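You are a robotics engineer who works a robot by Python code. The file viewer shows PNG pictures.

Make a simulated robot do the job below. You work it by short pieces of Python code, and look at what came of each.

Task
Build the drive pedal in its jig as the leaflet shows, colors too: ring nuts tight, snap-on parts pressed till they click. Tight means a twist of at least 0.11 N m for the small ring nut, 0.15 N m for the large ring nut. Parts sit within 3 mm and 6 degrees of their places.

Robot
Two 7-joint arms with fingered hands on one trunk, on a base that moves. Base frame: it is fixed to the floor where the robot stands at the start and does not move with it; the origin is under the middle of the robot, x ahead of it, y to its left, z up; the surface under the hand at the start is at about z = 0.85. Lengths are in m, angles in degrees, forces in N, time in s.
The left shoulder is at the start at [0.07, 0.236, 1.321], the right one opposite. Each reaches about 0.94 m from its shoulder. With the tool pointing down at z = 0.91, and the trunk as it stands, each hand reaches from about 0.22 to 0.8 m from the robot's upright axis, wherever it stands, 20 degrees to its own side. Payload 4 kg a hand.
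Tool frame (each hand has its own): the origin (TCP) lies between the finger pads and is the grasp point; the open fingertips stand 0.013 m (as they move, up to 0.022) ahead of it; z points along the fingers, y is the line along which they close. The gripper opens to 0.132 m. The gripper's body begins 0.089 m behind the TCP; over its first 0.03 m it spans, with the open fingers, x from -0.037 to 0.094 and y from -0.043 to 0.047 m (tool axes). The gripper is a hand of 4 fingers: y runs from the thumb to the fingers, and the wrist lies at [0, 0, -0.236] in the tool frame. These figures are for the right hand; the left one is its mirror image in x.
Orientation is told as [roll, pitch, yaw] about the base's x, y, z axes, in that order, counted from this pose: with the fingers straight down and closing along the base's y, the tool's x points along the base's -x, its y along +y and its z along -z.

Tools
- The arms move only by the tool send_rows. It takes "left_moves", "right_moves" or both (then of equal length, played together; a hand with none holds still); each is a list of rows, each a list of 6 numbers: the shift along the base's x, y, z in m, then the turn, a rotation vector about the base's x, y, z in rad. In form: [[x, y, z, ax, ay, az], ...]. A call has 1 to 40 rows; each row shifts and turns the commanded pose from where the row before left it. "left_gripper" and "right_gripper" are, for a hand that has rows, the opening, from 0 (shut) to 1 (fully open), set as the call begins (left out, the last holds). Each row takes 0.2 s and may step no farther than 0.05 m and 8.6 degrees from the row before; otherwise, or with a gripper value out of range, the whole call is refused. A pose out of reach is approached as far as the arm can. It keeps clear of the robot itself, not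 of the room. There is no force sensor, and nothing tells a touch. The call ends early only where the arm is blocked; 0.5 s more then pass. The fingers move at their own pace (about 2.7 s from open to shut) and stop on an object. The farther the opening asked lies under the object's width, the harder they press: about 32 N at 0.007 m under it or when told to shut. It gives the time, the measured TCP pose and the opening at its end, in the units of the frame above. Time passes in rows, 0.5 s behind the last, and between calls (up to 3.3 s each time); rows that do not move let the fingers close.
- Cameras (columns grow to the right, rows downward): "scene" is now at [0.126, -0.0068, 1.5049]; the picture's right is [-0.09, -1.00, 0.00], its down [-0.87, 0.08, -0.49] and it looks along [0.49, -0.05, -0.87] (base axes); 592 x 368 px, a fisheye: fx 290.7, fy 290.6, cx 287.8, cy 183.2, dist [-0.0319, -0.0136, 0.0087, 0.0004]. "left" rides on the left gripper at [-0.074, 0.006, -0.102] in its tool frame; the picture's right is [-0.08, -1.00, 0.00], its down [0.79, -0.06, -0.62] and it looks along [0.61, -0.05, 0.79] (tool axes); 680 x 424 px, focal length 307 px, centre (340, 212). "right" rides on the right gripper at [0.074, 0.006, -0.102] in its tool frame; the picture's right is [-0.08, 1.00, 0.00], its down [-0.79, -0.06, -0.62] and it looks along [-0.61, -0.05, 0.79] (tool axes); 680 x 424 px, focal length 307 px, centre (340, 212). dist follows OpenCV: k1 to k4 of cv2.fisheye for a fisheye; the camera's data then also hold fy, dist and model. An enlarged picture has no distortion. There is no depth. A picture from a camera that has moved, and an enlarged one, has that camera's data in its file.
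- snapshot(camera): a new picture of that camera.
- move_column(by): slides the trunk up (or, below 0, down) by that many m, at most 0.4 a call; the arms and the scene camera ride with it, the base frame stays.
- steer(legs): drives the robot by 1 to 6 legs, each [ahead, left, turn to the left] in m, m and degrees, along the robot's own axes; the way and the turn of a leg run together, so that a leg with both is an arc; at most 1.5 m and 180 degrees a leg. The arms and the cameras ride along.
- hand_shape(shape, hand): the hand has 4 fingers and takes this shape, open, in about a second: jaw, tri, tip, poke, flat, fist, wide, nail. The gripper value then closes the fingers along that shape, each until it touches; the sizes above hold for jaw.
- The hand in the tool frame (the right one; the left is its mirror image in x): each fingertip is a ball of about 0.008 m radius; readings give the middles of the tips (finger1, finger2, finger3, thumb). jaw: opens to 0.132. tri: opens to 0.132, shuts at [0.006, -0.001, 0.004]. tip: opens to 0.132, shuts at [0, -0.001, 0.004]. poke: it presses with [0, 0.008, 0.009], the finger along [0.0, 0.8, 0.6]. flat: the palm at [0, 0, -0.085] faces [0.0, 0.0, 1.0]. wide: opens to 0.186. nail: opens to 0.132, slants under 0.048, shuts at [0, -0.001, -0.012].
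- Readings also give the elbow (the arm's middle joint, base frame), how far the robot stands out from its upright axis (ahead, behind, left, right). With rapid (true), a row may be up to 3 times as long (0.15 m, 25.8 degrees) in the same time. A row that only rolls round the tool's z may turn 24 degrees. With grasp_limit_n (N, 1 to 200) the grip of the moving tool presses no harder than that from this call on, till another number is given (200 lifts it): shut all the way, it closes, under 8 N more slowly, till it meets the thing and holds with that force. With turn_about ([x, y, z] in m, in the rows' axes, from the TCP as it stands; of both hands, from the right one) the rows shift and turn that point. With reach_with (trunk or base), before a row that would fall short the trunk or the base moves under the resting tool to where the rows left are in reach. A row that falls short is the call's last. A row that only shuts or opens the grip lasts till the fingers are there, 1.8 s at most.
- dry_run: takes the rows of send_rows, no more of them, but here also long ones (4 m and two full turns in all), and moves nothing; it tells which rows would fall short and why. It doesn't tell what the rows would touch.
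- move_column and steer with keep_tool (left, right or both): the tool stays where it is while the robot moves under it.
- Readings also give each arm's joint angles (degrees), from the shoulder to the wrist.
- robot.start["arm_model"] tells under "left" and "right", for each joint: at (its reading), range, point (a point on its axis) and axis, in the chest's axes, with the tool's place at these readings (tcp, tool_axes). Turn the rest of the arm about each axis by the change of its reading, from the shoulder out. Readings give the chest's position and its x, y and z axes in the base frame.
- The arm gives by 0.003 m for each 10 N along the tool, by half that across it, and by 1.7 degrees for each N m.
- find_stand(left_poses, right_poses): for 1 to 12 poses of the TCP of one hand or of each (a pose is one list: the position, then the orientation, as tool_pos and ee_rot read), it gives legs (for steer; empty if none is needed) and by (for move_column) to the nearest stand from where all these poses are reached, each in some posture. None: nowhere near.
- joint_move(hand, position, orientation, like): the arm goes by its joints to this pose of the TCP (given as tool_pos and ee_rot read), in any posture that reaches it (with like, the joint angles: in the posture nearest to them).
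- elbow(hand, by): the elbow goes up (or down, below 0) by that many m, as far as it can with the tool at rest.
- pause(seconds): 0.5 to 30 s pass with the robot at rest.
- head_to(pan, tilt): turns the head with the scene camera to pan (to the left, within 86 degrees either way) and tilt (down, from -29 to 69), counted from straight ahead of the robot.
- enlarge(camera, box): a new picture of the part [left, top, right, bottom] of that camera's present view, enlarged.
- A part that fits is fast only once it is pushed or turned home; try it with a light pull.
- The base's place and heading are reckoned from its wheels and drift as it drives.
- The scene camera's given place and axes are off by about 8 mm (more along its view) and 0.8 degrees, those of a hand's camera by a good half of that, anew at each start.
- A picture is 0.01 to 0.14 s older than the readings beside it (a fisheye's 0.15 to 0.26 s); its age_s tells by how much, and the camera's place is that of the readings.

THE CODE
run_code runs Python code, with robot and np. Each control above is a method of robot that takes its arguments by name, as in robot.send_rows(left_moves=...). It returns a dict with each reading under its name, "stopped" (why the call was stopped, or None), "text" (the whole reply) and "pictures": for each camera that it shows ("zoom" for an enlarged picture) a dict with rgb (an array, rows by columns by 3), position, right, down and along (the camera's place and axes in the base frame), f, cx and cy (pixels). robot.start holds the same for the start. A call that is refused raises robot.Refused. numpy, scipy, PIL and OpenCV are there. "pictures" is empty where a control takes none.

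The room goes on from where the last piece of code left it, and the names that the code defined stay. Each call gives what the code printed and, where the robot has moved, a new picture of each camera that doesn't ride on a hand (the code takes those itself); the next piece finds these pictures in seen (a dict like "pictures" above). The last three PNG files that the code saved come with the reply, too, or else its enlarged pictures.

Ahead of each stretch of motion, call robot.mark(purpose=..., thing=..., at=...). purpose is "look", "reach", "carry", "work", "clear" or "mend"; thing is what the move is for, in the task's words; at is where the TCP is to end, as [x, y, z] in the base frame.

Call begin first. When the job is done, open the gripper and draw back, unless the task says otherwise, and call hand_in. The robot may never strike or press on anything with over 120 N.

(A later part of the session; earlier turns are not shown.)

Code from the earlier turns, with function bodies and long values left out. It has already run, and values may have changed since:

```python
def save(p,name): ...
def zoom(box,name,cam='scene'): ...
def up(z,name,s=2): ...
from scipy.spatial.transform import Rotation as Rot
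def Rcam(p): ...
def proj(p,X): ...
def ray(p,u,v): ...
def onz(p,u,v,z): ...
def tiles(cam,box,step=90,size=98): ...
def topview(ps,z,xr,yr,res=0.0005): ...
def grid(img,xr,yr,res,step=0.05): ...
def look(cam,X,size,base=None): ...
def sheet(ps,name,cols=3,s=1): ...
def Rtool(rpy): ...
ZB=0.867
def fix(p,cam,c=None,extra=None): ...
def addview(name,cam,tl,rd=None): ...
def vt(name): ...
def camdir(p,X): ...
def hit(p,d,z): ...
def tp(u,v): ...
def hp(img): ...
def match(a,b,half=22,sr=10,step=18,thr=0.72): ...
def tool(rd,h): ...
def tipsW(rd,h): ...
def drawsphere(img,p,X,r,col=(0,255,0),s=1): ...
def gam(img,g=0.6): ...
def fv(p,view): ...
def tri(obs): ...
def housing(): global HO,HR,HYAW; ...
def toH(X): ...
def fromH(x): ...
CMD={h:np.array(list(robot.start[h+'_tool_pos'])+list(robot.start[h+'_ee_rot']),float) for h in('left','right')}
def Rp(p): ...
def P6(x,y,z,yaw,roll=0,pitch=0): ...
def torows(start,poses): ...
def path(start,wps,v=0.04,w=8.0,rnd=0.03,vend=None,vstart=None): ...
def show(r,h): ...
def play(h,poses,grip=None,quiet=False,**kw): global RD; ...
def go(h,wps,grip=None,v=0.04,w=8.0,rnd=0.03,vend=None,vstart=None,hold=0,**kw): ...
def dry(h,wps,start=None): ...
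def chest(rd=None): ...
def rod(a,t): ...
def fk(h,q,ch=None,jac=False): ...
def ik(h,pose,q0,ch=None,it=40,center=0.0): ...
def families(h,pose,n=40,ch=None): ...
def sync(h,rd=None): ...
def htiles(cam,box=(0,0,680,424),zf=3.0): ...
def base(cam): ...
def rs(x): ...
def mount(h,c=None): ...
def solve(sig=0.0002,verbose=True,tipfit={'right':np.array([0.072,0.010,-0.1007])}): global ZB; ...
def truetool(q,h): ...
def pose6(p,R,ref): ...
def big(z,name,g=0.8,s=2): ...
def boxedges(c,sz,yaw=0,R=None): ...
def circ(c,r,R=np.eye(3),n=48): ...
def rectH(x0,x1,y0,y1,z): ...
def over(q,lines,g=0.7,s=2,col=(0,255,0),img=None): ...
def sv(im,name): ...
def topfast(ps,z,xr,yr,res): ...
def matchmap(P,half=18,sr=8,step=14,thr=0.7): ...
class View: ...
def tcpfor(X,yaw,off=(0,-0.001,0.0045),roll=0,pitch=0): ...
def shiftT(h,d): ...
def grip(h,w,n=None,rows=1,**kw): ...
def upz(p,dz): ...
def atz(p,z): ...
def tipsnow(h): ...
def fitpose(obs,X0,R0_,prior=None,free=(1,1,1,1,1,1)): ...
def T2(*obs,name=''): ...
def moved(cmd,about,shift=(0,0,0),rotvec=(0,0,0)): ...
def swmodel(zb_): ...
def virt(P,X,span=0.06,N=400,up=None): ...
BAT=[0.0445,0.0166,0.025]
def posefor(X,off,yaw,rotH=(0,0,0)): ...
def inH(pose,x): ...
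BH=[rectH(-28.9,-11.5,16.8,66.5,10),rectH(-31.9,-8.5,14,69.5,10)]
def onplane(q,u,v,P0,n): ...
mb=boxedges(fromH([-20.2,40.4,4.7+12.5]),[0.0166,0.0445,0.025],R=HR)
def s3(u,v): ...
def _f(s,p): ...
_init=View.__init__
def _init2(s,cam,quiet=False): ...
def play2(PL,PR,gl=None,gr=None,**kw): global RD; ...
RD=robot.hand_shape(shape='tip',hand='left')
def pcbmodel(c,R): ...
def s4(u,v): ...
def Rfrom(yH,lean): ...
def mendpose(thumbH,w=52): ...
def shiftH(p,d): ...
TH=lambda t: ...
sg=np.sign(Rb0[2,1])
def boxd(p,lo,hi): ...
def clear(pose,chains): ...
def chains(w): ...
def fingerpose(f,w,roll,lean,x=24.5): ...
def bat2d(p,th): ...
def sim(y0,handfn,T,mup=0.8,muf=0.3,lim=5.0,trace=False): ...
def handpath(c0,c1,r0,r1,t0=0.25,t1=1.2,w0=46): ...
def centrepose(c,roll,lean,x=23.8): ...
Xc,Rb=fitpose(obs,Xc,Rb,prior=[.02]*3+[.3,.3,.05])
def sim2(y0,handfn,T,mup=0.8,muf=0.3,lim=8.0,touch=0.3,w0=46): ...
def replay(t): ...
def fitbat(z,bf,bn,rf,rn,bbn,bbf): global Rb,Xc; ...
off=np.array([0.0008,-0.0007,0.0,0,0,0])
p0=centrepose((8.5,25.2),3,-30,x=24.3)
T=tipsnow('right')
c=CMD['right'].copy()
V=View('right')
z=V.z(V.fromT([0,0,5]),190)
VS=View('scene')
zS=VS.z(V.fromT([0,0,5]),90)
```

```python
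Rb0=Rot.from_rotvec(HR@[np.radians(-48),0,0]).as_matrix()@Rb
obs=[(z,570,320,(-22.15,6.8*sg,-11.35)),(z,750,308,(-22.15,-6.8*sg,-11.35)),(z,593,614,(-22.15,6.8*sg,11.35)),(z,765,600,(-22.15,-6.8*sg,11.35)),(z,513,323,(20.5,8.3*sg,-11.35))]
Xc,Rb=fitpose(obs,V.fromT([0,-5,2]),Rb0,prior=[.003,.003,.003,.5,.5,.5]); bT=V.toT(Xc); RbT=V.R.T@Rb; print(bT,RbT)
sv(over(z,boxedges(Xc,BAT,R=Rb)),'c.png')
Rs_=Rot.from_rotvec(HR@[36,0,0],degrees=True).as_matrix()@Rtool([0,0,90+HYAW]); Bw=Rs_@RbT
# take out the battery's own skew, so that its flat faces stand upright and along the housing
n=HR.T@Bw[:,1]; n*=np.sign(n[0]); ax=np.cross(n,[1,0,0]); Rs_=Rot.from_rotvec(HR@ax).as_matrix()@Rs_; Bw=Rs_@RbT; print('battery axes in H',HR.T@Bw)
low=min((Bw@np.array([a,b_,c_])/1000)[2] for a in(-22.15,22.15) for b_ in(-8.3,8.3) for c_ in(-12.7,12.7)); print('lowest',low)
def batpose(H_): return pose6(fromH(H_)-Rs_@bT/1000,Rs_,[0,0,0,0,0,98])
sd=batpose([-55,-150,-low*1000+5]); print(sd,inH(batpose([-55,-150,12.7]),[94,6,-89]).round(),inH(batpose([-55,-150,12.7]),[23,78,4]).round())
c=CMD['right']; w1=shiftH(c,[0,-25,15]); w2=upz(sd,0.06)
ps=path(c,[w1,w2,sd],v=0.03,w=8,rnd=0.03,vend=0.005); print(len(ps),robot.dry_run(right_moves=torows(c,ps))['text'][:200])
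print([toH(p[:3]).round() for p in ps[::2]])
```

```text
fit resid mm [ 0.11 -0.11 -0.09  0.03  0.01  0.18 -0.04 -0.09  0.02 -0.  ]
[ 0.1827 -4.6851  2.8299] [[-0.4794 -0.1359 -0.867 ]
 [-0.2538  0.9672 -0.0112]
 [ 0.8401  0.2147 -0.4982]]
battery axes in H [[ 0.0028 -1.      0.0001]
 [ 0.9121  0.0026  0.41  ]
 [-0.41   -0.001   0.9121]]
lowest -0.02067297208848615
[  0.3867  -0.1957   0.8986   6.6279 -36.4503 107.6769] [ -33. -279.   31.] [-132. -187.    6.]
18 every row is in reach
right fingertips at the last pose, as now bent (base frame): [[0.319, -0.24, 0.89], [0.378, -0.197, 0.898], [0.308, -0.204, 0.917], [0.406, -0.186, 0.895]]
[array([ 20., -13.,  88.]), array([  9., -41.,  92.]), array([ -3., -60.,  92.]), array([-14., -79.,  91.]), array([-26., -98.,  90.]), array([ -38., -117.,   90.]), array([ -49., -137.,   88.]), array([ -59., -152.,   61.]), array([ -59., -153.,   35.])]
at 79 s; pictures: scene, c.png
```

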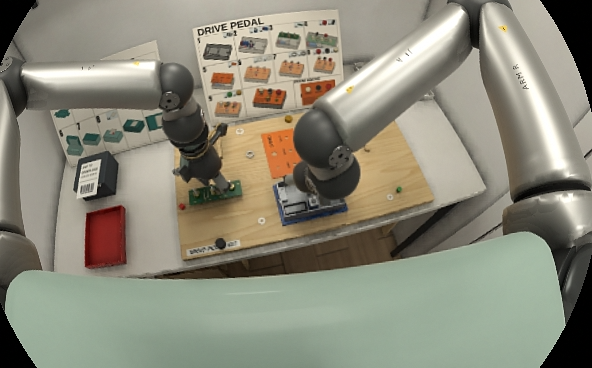

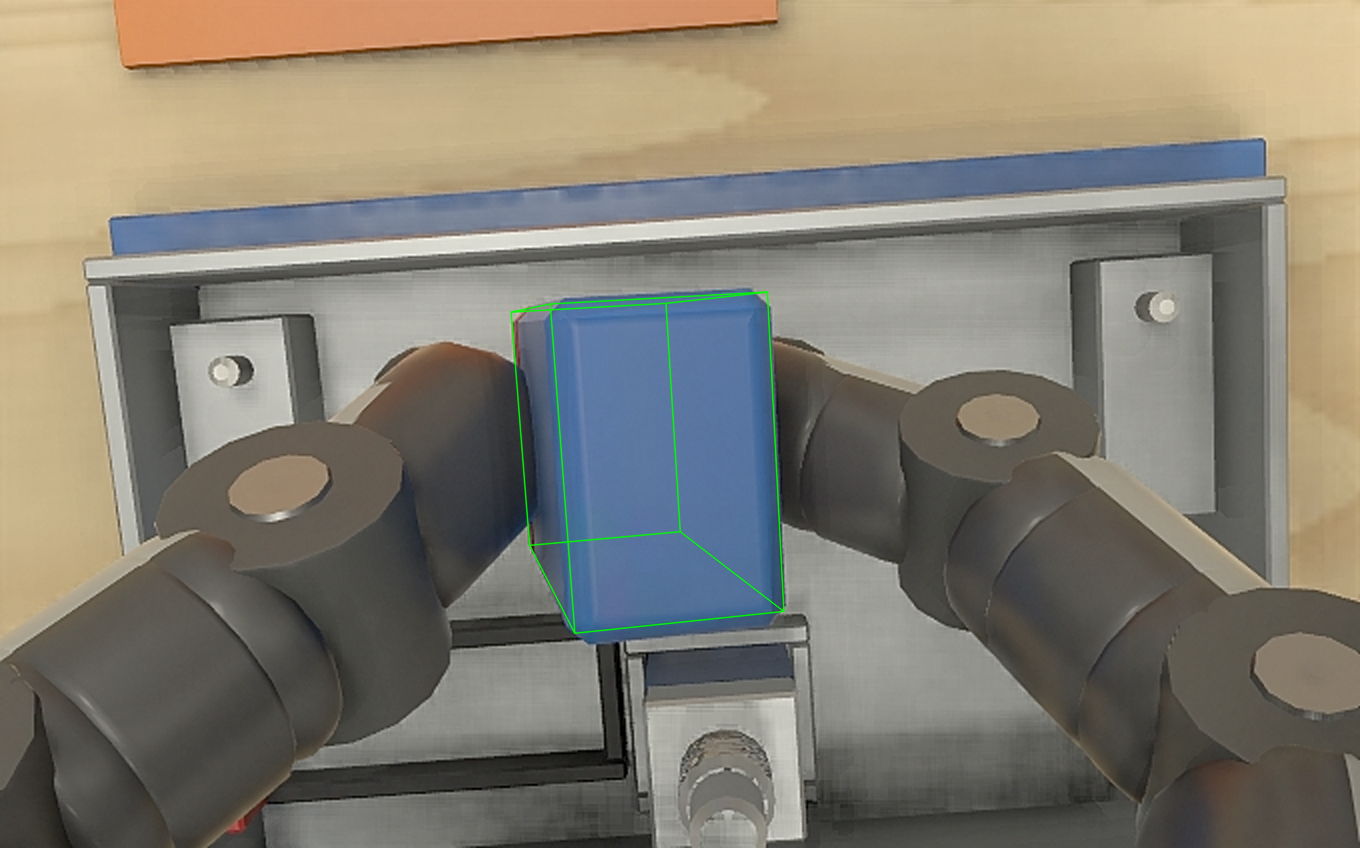

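```python
BAT=[0.0445,0.0166,0.026]
Rs_=Rot.from_rotvec(HR@[9,0,0],degrees=True).as_matrix()@Rs_; Bw=Rs_@RbT
low=min((Bw@np.array([a,b_,c_])/1000)[2] for a in(-22.15,22.15) for b_ in(-8.3,8.3) for c_ in(-13,13))
sd=batpose([-55,-150,-low*1000+3]); t_=batpose([-55,-150,-low*1000-2]); print(low,inH(t_,[94,6,-89]).round(),inH(t_,[23,78,4]).round())
robot.mark(purpose='mend',thing='battery',at=list(map(float,t_[:3])))
c=CMD['right']; go('right',[shiftH(c,[0,-25,15]),upz(sd,0.06),sd],v=0.03,w=8,rnd=0.03,vend=0.005); print(RD['right_fingertips'],RD['right_elbow'])
V=View('right'); Xc=V.fromT(bT); Rb=V.R@RbT; z=V.z(Xc,190); sv(over(z,boxedges(Xc,BAT,R=Rb)),'a.png')
VS=View('scene'); zS=VS.z(Xc,90); sv(over(zS,boxedges(Xc,BAT,R=Rb)),'b.png'); print(toH(Xc))
```

```text
-0.018358593341231754 [ -33. -280.   15.] [-132. -185.    4.]
right t=83.2 [ 0.3862 -0.1972  0.8944] [  4.7 -45.4 109. ] off mm [-0.6 -1.1  0.5] deg [ 0.2 -0.1 -0.1] w 0.0194 stop None
[[0.0231, 0.0784, 0.0044], [0.0001, 0.0094, 0.0032], [-0.0228, 0.0782, 0.0043], [-0.0001, -0.0211, 0.0025]] [0.255, -0.484, 1.2971]
view right n=1 med 0.00 e [0. 0. 0.] [0. 0. 0.] | true-cmd mm [-0.22 -0.01 -2.  ] deg [ 0.19 -0.06  0.08]
view scene n=1272 med 0.15 e [-0.21  0.07 -0.12] [-0.01 -0.01  0.02]
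[ -55.2392 -149.9593   19.352 ]
at 83 s; pictures: scene, a.png, b.png
```

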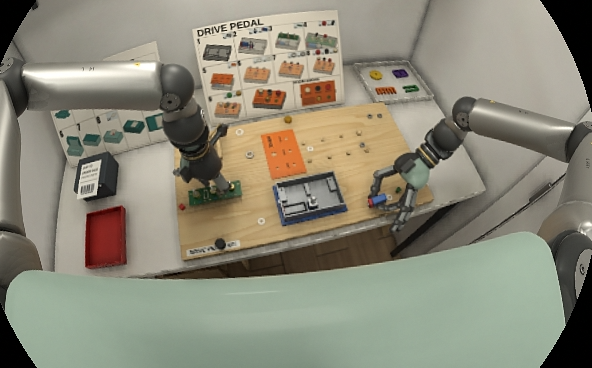

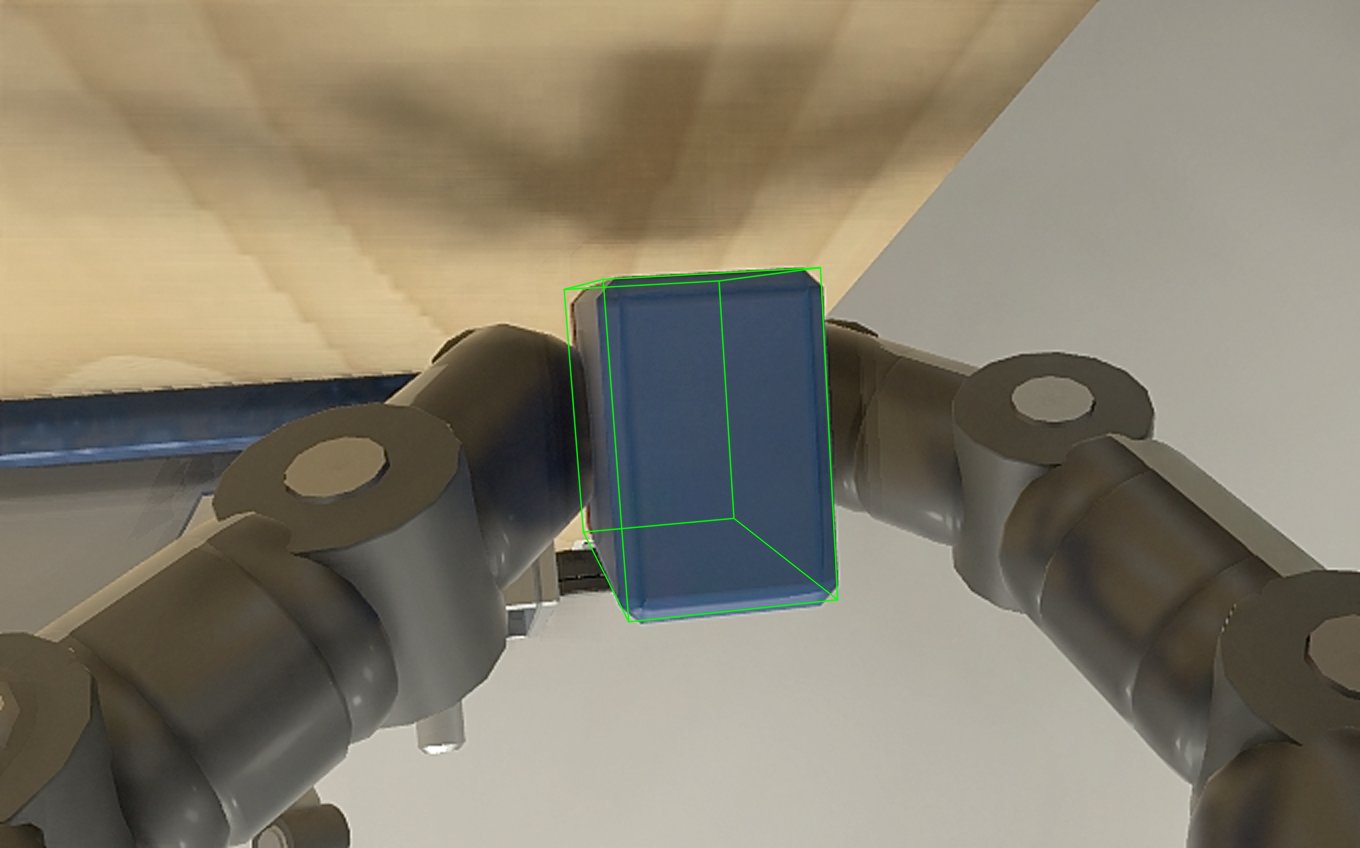

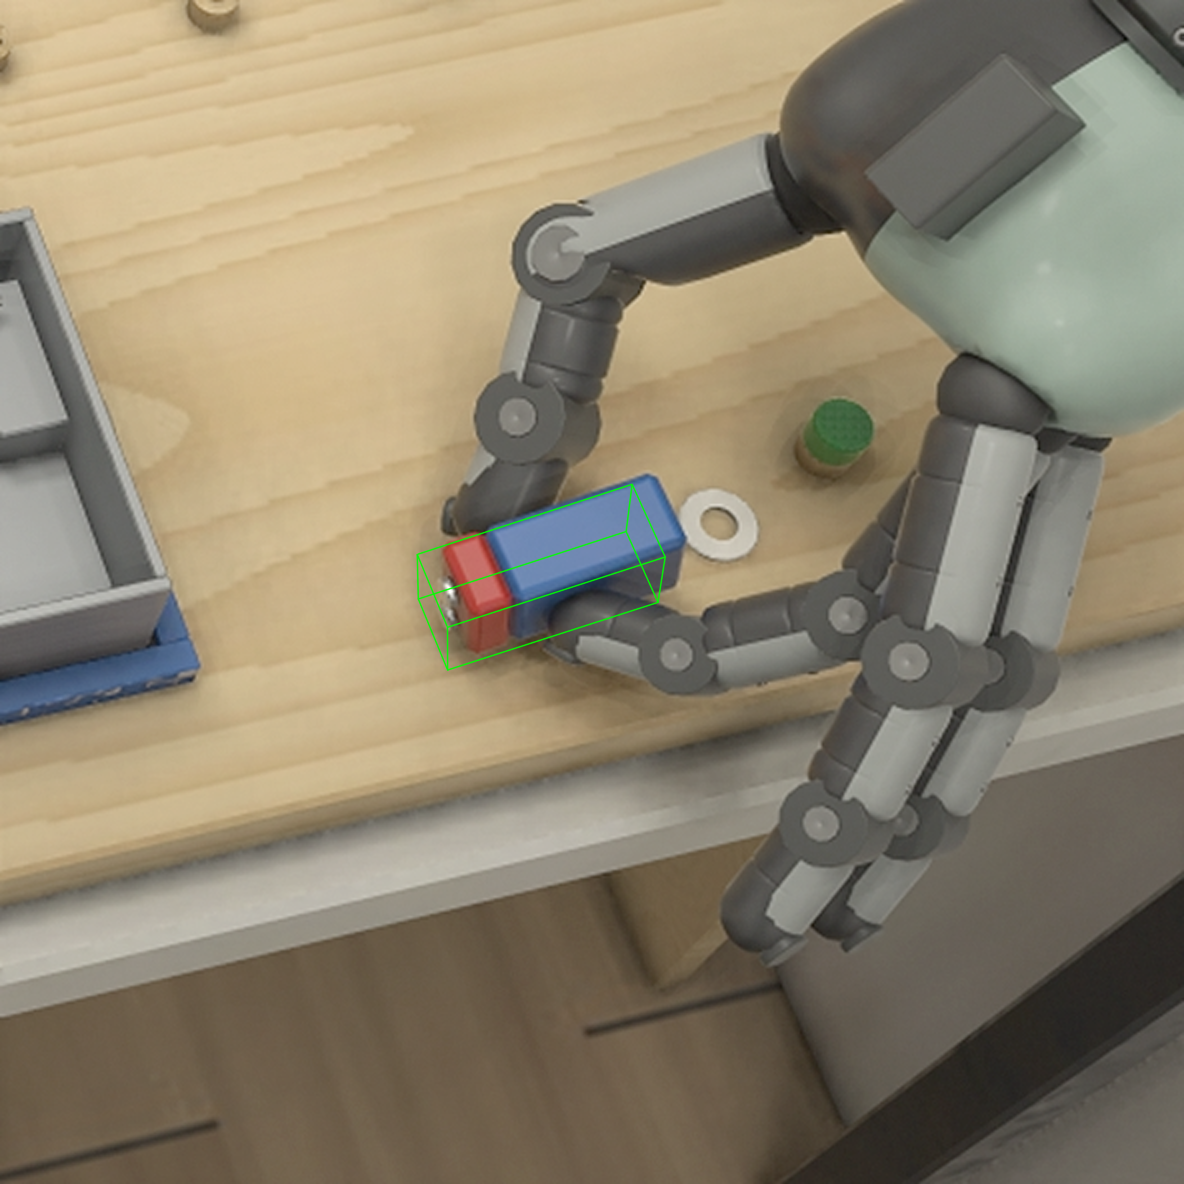

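```python
go('right',[upz(CMD['right'],-0.0065)],v=0.003)
grip('right',0.034)
VS=View('scene'); zS=VS.z(Xc,90); sv(over(zS,[],s=4)[850:1550,700:1700],'b.png')
V=View('right'); z=V.z(Xc,190); big(z,'a.png')
```

```text
right t=84.7 [ 0.3862 -0.1961  0.8893] [  4.5 -45.4 109.1] off mm [-0.6 -0.   1.9] deg [ 0.  -0.1  0. ] w 0.0195 stop None
right t=86.2 [ 0.3874 -0.1963  0.8873] [  4.8 -45.3 109.1] off mm [ 0.6 -0.2 -0.1] deg [0.3 0.  0. ] w 0.0342 stop None
  tips [0.0005, 0.0249, 0.0048] [0.0001, -0.0283, 0.004]
view scene n=1193 med 0.16 e [-0.21  0.02 -0.21] [-0.01 -0.01  0.02]
view right n=0 med 0.00 e [0. 0. 0.] [0. 0. 0.] | true-cmd mm [ 0.59 -0.55 -0.68] deg [ 0.22 -0.11  0.  ]
at 86 s; pictures: scene, b.png, a.png
```

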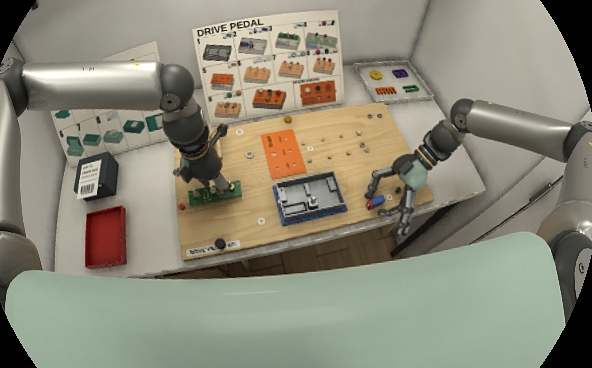

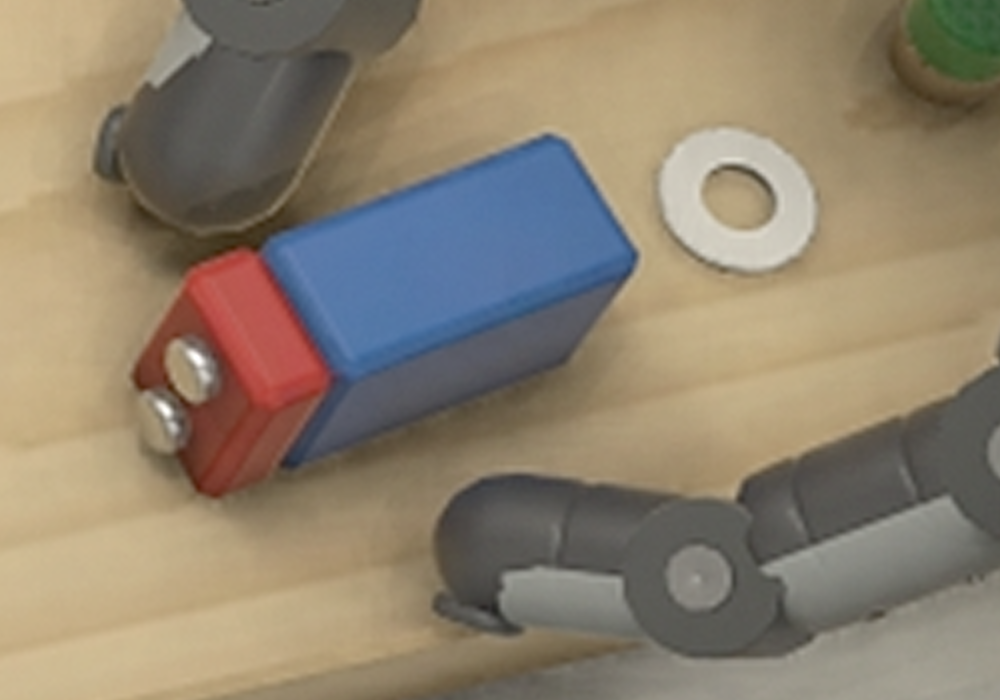

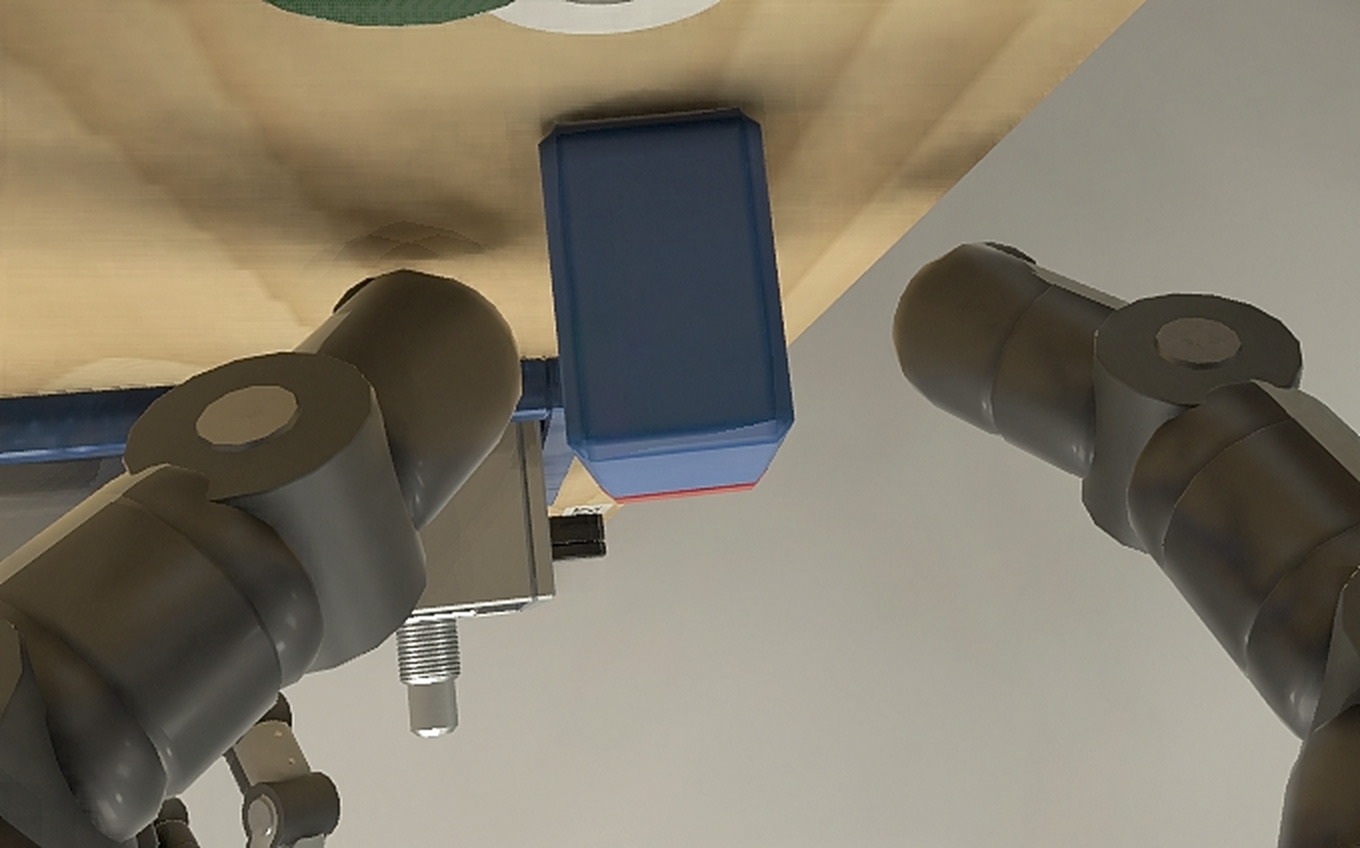

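```python
P=[onz(zS,(u+700)/4,(v+850)/4,ZB+0.026) for u,v in((200,275),(270,400),(548,143),(622,255))]
d=P[0]+P[1]-P[2]-P[3]; batyaw=np.degrees(np.arctan2(d[1],d[0])); batb=np.mean(P,0); batb[2]=ZB; print(toH(batb),batyaw,np.linalg.norm(d)/2)
g=tcpfor(batb+[0,0,0.021],batyaw,(0,-0.001,0.004)); g[0]-=0.0008
go('right',[g],v=0.006,w=7)
V=View('right'); z=V.z(batb+[0,0,0.015],190); sv(over(z,boxedges(batb+[0,0,0.013],BAT,batyaw)),'a.png'); print(V.toT(batb+[0,0,0.021]),RD['right_fingertips'])
```

```text
[ -54.3342 -151.9774    0.    ] 106.80522936387521 0.0409425901297587
right t=88.2 [ 0.3903 -0.1939  0.8946] [  0.1   0.  106.8] off mm [ 0.8  0.9 -0.6] deg [ 0.1  0.  -0. ] w 0.0341 stop None
view right n=249 med 0.08 e [0.08 1.52 0.5 ] [-0.12 -0.02 -0.01] | true-cmd mm [0.9  1.5  0.43] deg [ 0.21 -0.09  0.05]
[ 1.4109 -0.4894  4.4301] [[0.0228, 0.1029, -0.0113], [0.0009, 0.0255, 0.005], [-0.0229, 0.103, -0.0117], [-0.0005, -0.027, 0.0041]]
at 88 s; pictures: scene, a.png
```

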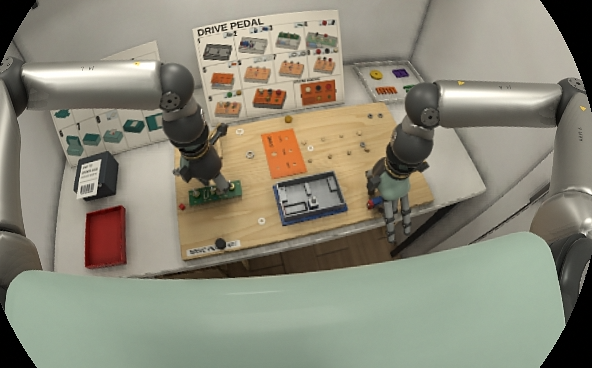

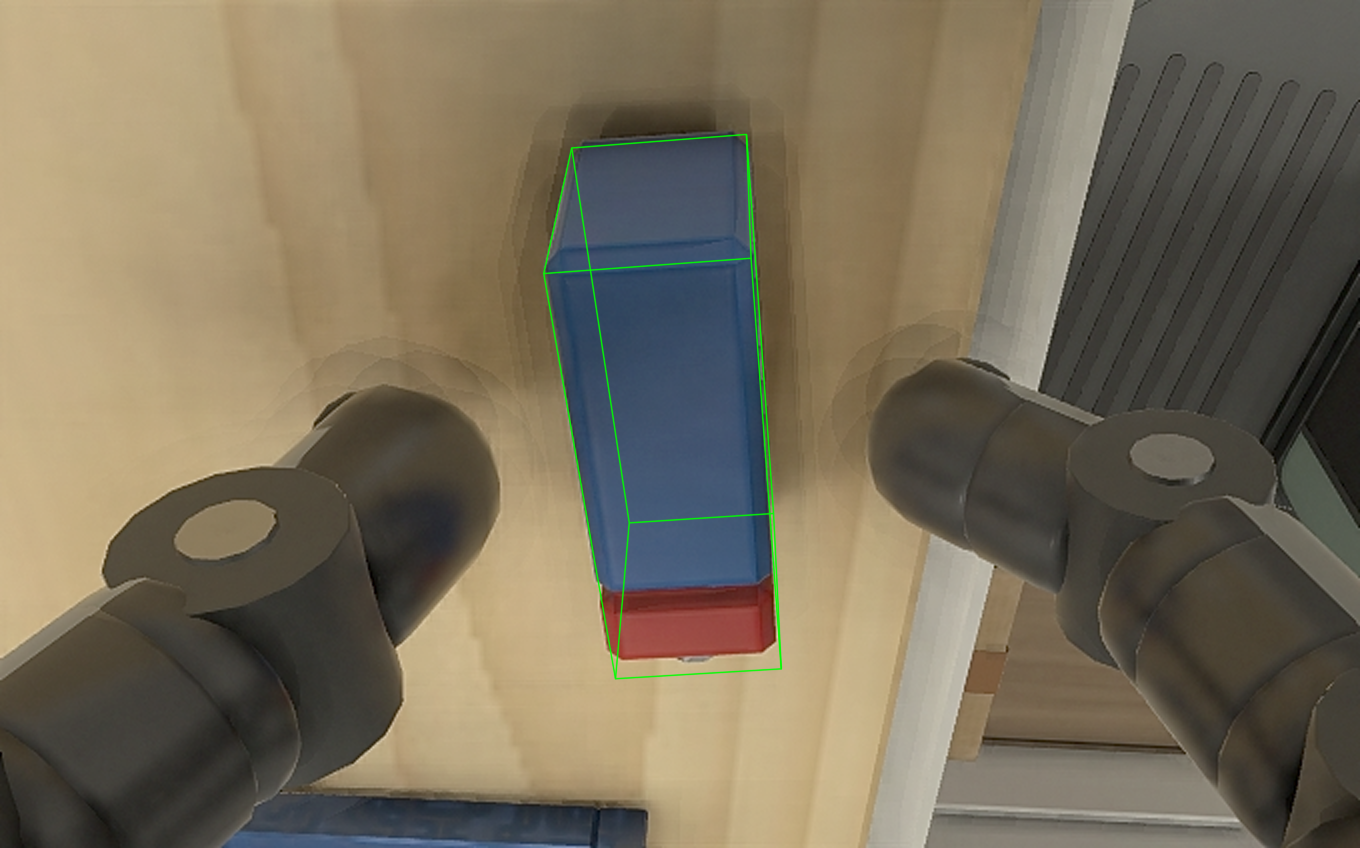

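```python
grip('right',0.0,16)
BAT=[0.0445,0.0166,0.025]; boff=[2.1,-0.1,24.2]
tg=posefor(fromH([-20.4,40.3,16.0]),boff,90+HYAW,(0,15,0)); tg[0]-=0.0018; tg[1]-=0.0004
robot.mark(purpose='mend',thing='battery',at=list(map(float,upz(tg,-0.008)[:3])))
c=CMD['right']; zt=0.968
go('right',[atz(c,zt),atz(tg,zt),tg],v=0.035,rnd=0.02,vend=0.005)
V=View('right'); z=V.z(fromH([-20.4,40.3,25]),190)
Rb=V.R@Rot.from_euler('x',2.5,degrees=True).as_matrix(); Xb=V.fromT(boff)
m=boxedges(Xb+Rb@[0,0,-0.0125],BAT,R=Rb); print(toH(Xb))
sv(over(z,BH,col=(255,0,0),img=over(z,m)),'a.png')
```

```text
right t=89.9 [ 0.3903 -0.1939  0.8943] [  0.1  -0.2 106.9] off mm [ 0.8  0.9 -0.9] deg [ 0.1 -0.2  0.1] w 0.0136 stop None
  tips [0.0003, 0.0134, 0.005] [-0.0006, -0.0155, 0.0027]
right t=93.5 [0.4025 0.0044 0.9093] [15.   0.  98.2] off mm [ 0.6  1.2 -0.3] deg [0.  0.  0.1] w 0.0135 stop None
view right n=298 med 0.08 e [ 1.37 -0.44  0.17] [ 0.06 -0.02 -0.09] | true-cmd mm [2.03 0.34 0.04] deg [-0.01 -0.08  0.08]
[-20.176   40.2396  16.0359]
at 94 s; pictures: scene, a.png
```

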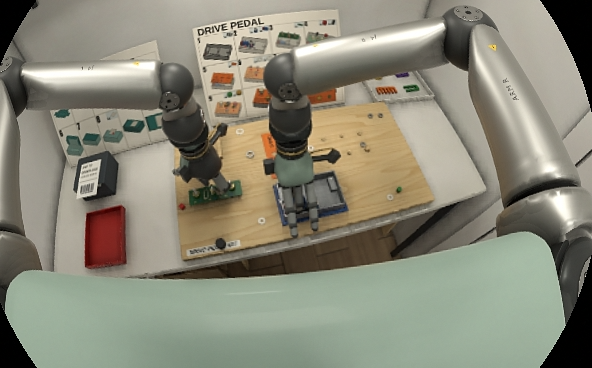

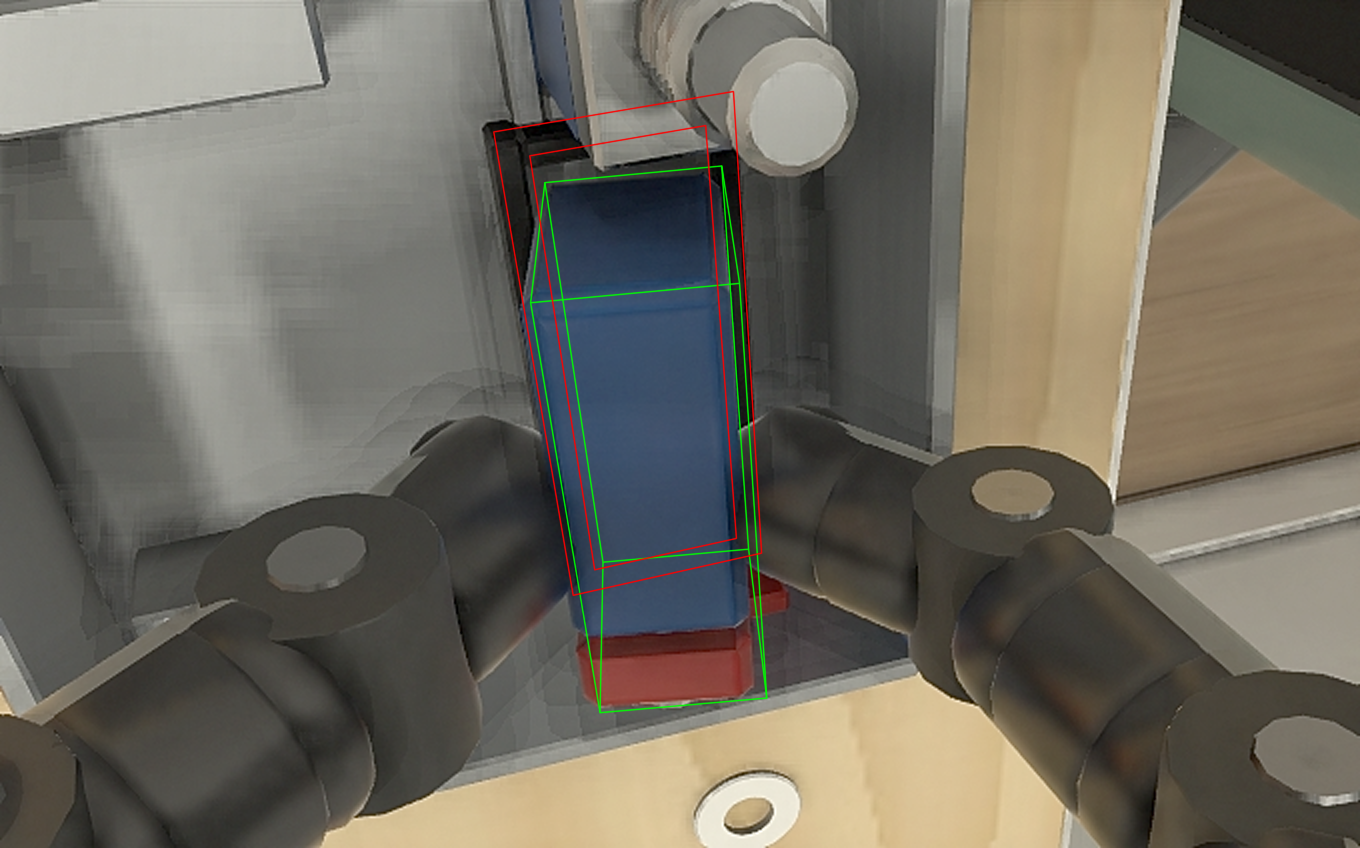

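```python
import inspect
V=View('right')
z=V.z(fromH([-20,40,20]),200)
d=fromH([0.8,-0.4,11.3])-fromH([0,0,0])
im=over(z,[l+d for l in mb]); im=over(z,[rectH(-28.9,-11.5,16.8,66.5,10)],col=(255,0,255),img=im)
sv(im,'a.png'); print(im.shape)
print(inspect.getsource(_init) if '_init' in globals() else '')
```

```text
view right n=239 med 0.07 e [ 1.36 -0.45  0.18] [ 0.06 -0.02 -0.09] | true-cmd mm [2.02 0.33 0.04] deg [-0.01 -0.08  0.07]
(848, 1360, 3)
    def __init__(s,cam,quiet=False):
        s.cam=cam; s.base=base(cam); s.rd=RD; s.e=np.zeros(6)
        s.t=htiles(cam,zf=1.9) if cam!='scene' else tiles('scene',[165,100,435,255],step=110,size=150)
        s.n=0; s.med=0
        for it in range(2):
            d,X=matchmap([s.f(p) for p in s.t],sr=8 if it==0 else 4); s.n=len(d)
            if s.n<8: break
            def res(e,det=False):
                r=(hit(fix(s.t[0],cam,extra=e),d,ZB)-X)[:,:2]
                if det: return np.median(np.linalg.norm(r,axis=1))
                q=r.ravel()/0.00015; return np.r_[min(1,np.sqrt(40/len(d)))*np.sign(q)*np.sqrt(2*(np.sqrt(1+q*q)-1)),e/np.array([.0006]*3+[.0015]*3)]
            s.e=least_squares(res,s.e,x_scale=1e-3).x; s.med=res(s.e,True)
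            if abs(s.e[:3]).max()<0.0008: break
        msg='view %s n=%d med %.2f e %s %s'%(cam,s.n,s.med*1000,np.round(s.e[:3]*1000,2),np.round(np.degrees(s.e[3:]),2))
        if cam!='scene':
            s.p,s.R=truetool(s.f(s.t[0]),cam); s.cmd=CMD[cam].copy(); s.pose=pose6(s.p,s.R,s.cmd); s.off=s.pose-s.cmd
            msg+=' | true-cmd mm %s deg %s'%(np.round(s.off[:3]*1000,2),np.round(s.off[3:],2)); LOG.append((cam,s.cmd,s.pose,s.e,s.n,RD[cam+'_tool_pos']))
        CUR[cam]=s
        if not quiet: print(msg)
at 94 s; pictures: a.png
```

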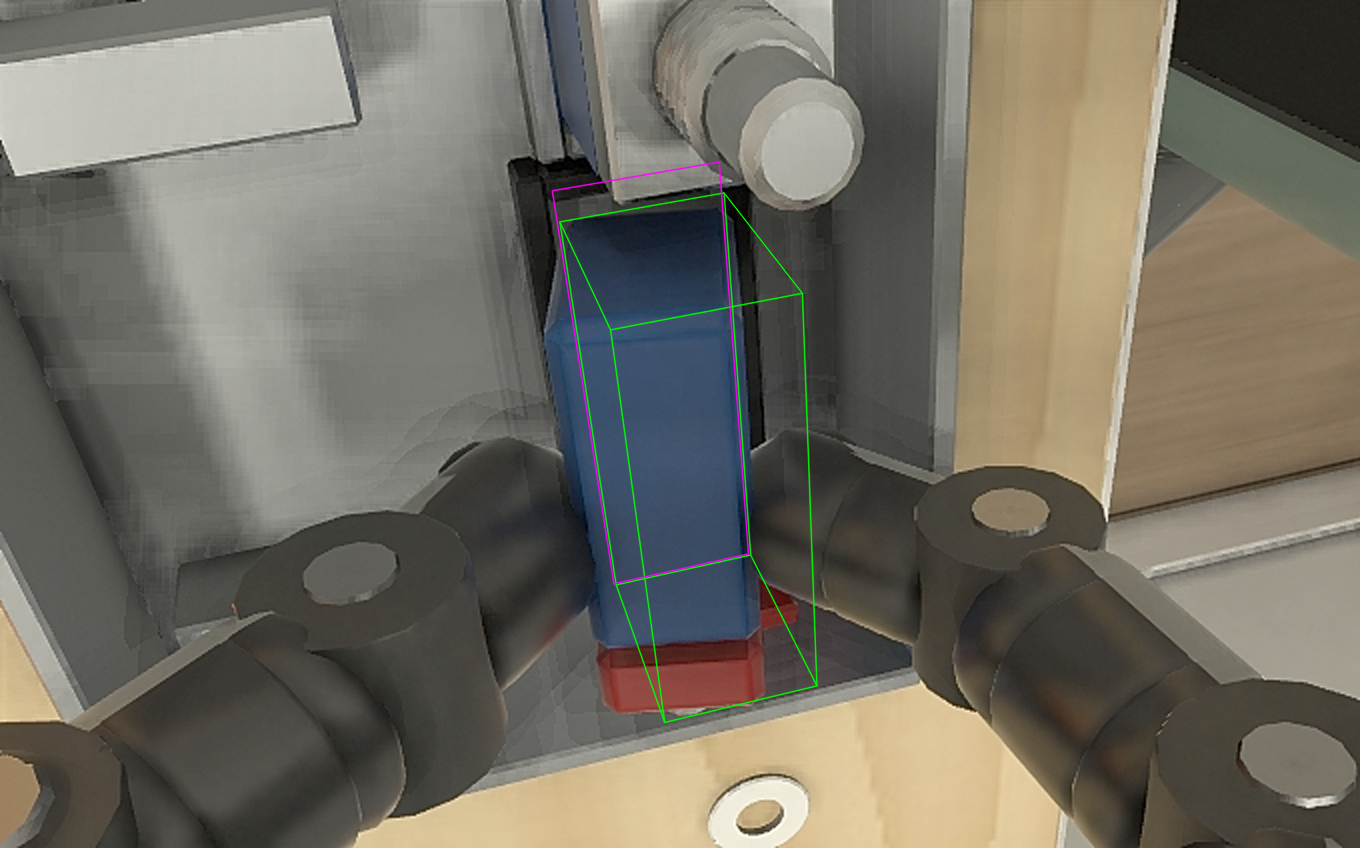

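```python
t1=shiftH(CMD['right'],[-0.9,0.5,-3]); t2=shiftH(CMD['right'],[-0.9,0.5,-7.4])
robot.mark(purpose='carry',thing='battery',at=[float(x) for x in t2[:3]])
play('right',[t1,(t1+t2)/2,t2])
V=View('right')
z=V.z(fromH([-20,40,20]),200)
im=over(z,mb); im=over(z,[rectH(-28.9,-11.5,16.8,66.5,10)],col=(255,0,255),img=im)
sv(im,'a.png')
```

```text
right t=94.4 [0.4009 0.0049 0.9044] [15.   0.1 98.2] off mm [-0.   1.3  2.2] deg [0.  0.1 0.1] w 0.0135 stop None
view right n=48 med 0.14 e [0.12 1.08 2.13] [-0.06 -0.02 -0.04] | true-cmd mm [0.98 0.43 1.8 ] deg [-0.1   0.04  0.03]
at 94 s; pictures: scene, a.png
```

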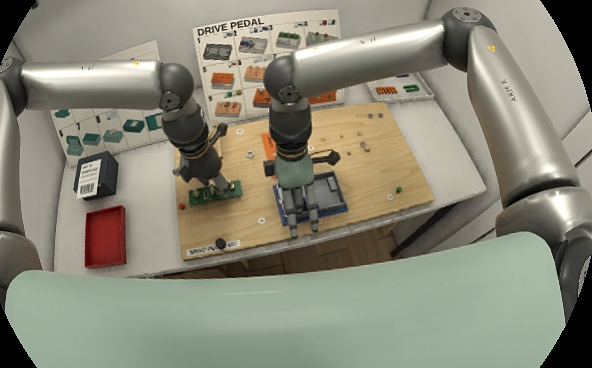

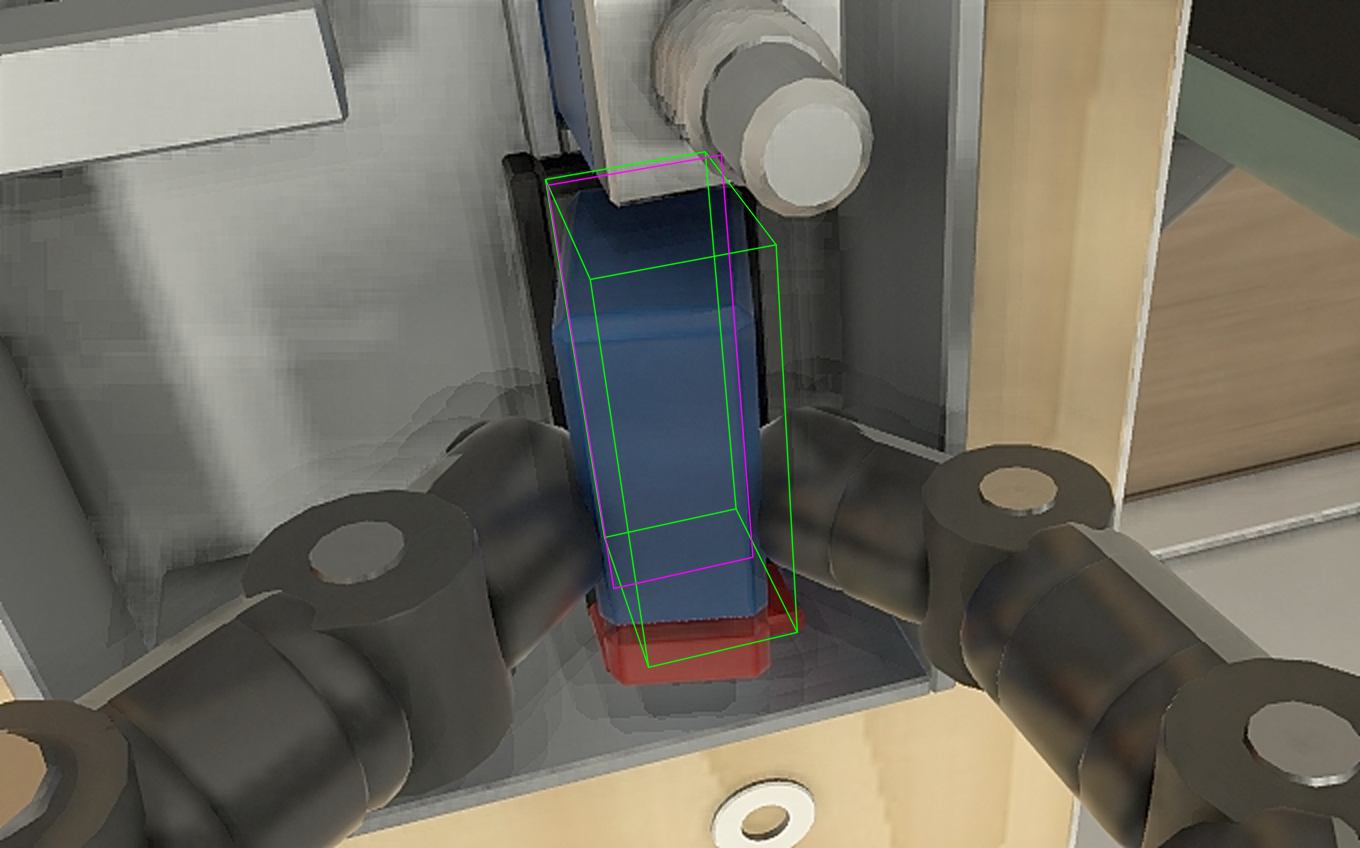

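```python
z1=V.z(fromH([-20,22,12]),90); z2=V.z(fromH([-20,64,20]),90)
big(z1,'a.png',0.5); big(z2,'b.png',0.6)
print(toH(V.p), [np.round(toH(np.array(t)),1) for t in tipsnow('right')] if True else '')
```

```text
[-15.9404  43.0455  33.8013] [array([-94.9,  19.9,  48.8]), array([-31. ,  43.2,  30.8]), array([-101.4,   66.3,   54.8]), array([-3.7, 43.3, 24.8])]
at 94 s; pictures: scene, a.png, b.png
```

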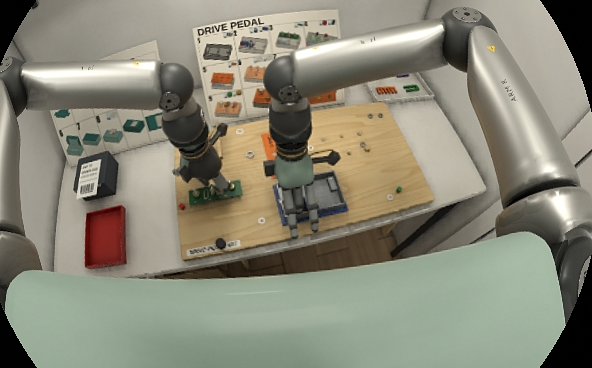

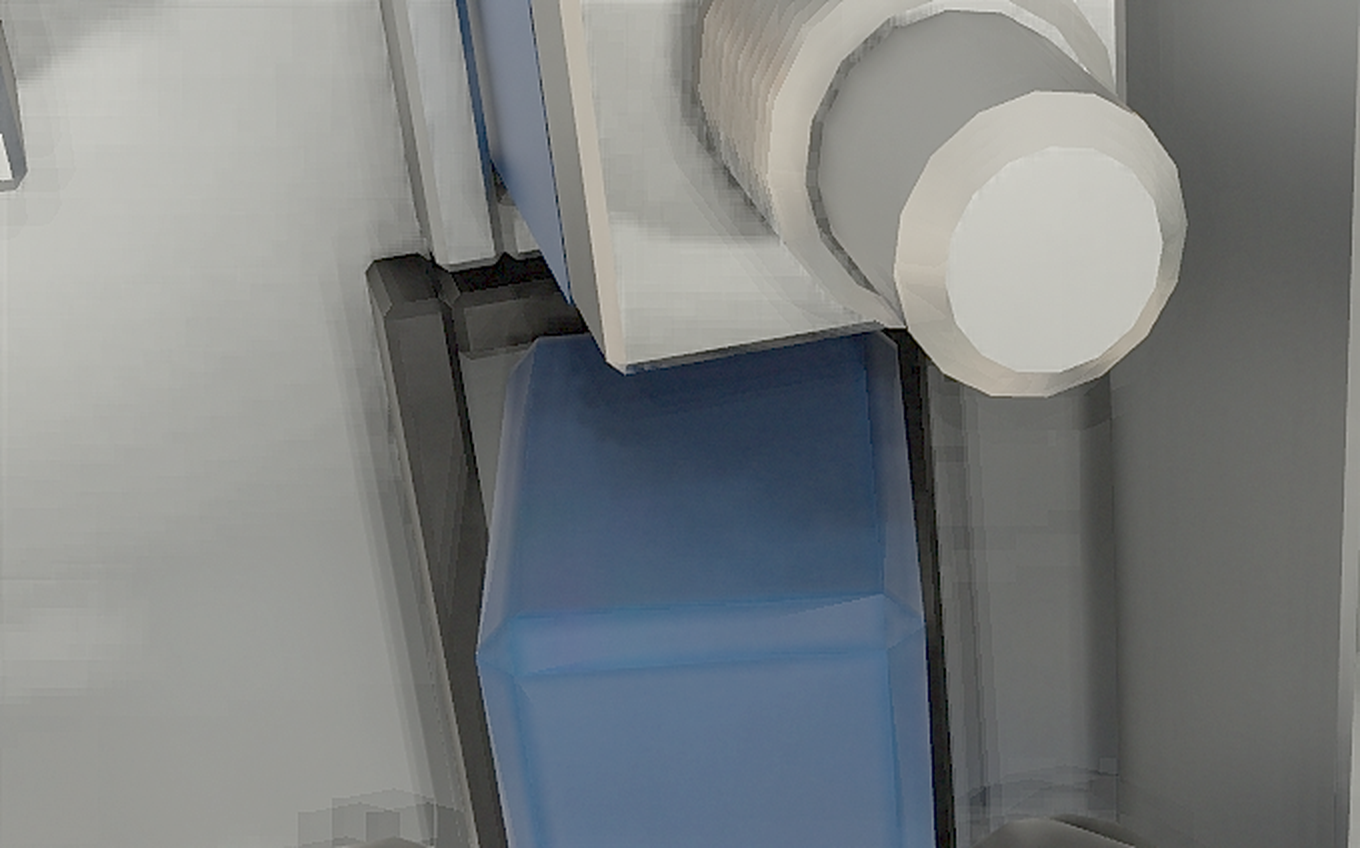

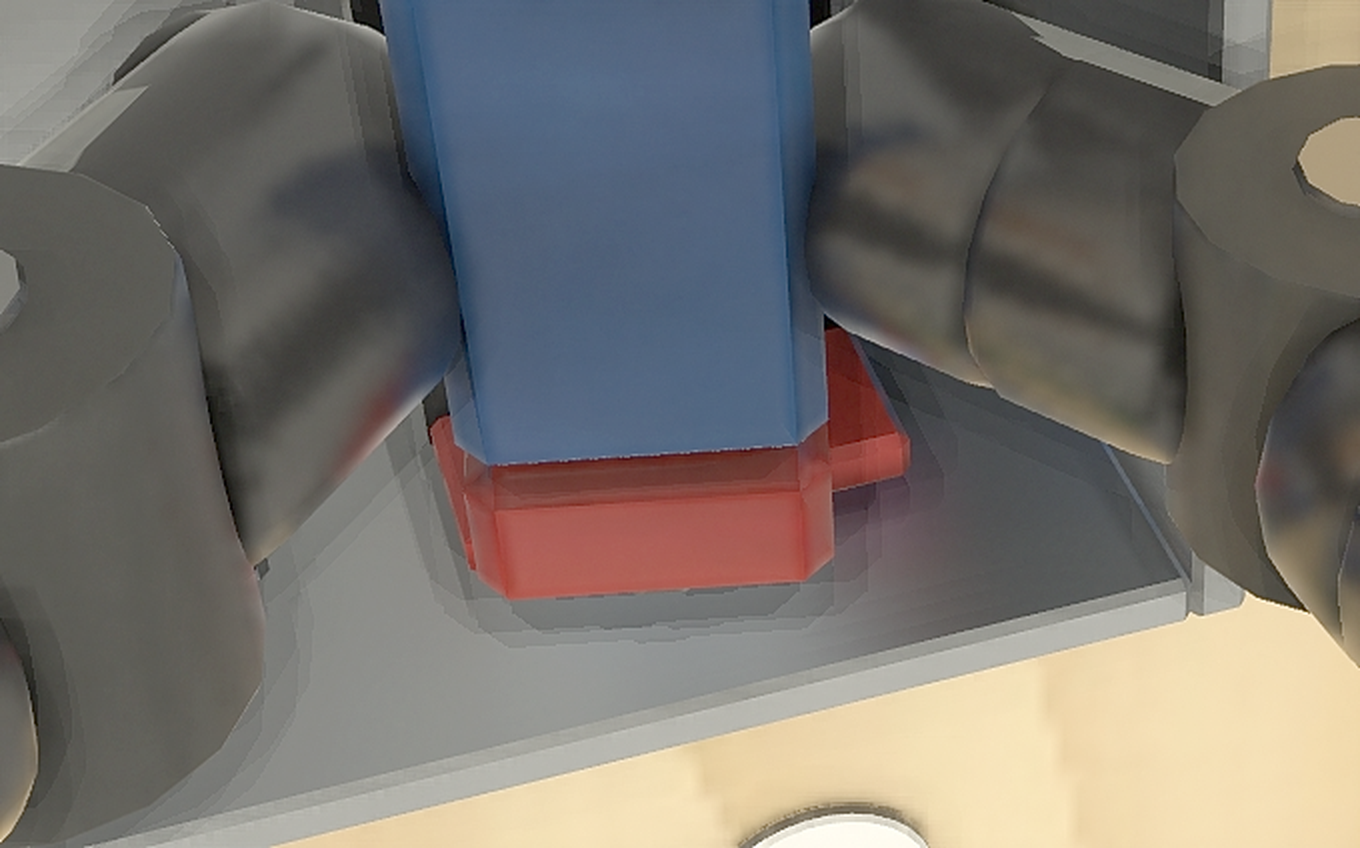

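```python
obs=[(z1,513,675,(6.9,-20.8,12.75)),(z1,888,650,(-6.9,-20.8,12.75)),(z1,515,618,(6.9,-22.25,11.35)),(z1,884,596,(-6.9,-22.25,11.35)),(z1,540,345,(6.9,-22.25,-11.35)),
     (z2,512,597,(6.9,20.8,12.75)),(z2,805,580,(-6.9,20.8,12.75))]
Xc2,Rb2=fitpose(obs,fromH([-17,40,22]),HR@Rot.from_euler('y',15,degrees=True).as_matrix())
print(toH(Xc2),Rot.from_matrix(HR.T@Rb2).as_rotvec(degrees=True))
for p in [(8.3,-22.25,-12.75),(-8.3,-22.25,-12.75),(8.3,22.25,-12.75),(-8.3,22.25,-12.75)]: print(p,toH(Xc2+Rb2@np.array(p)/1000).round(1))
z=V.z(fromH([-20,40,20]),200)
sv(over(z,boxedges(Xc2,np.array([16.6,44.5,25.5])/1000,R=Rb2)),'a.png')
print(clear(V.pose,chains(16.6)))
```

```text
fit resid mm [ 0.16 -0.01 -0.07 -0.04 -0.04  0.12 -0.06 -0.04  0.04 -0.07 -0.02  0.07 -0.01 -0.03]
[-18.489   40.3213  23.2638] [-4.7359 13.2951 -0.3693]
(8.3, -22.25, -12.75) [-13.3  17.   10.8]
(-8.3, -22.25, -12.75) [-29.4  17.2  14.6]
(8.3, 22.25, -12.75) [-13.4  61.3   7.2]
(-8.3, 22.25, -12.75) [-29.6  61.6  11. ]
{'wallN': np.float64(-0.2), 'blkL': np.float64(4.1)}
at 94 s; pictures: a.png
```

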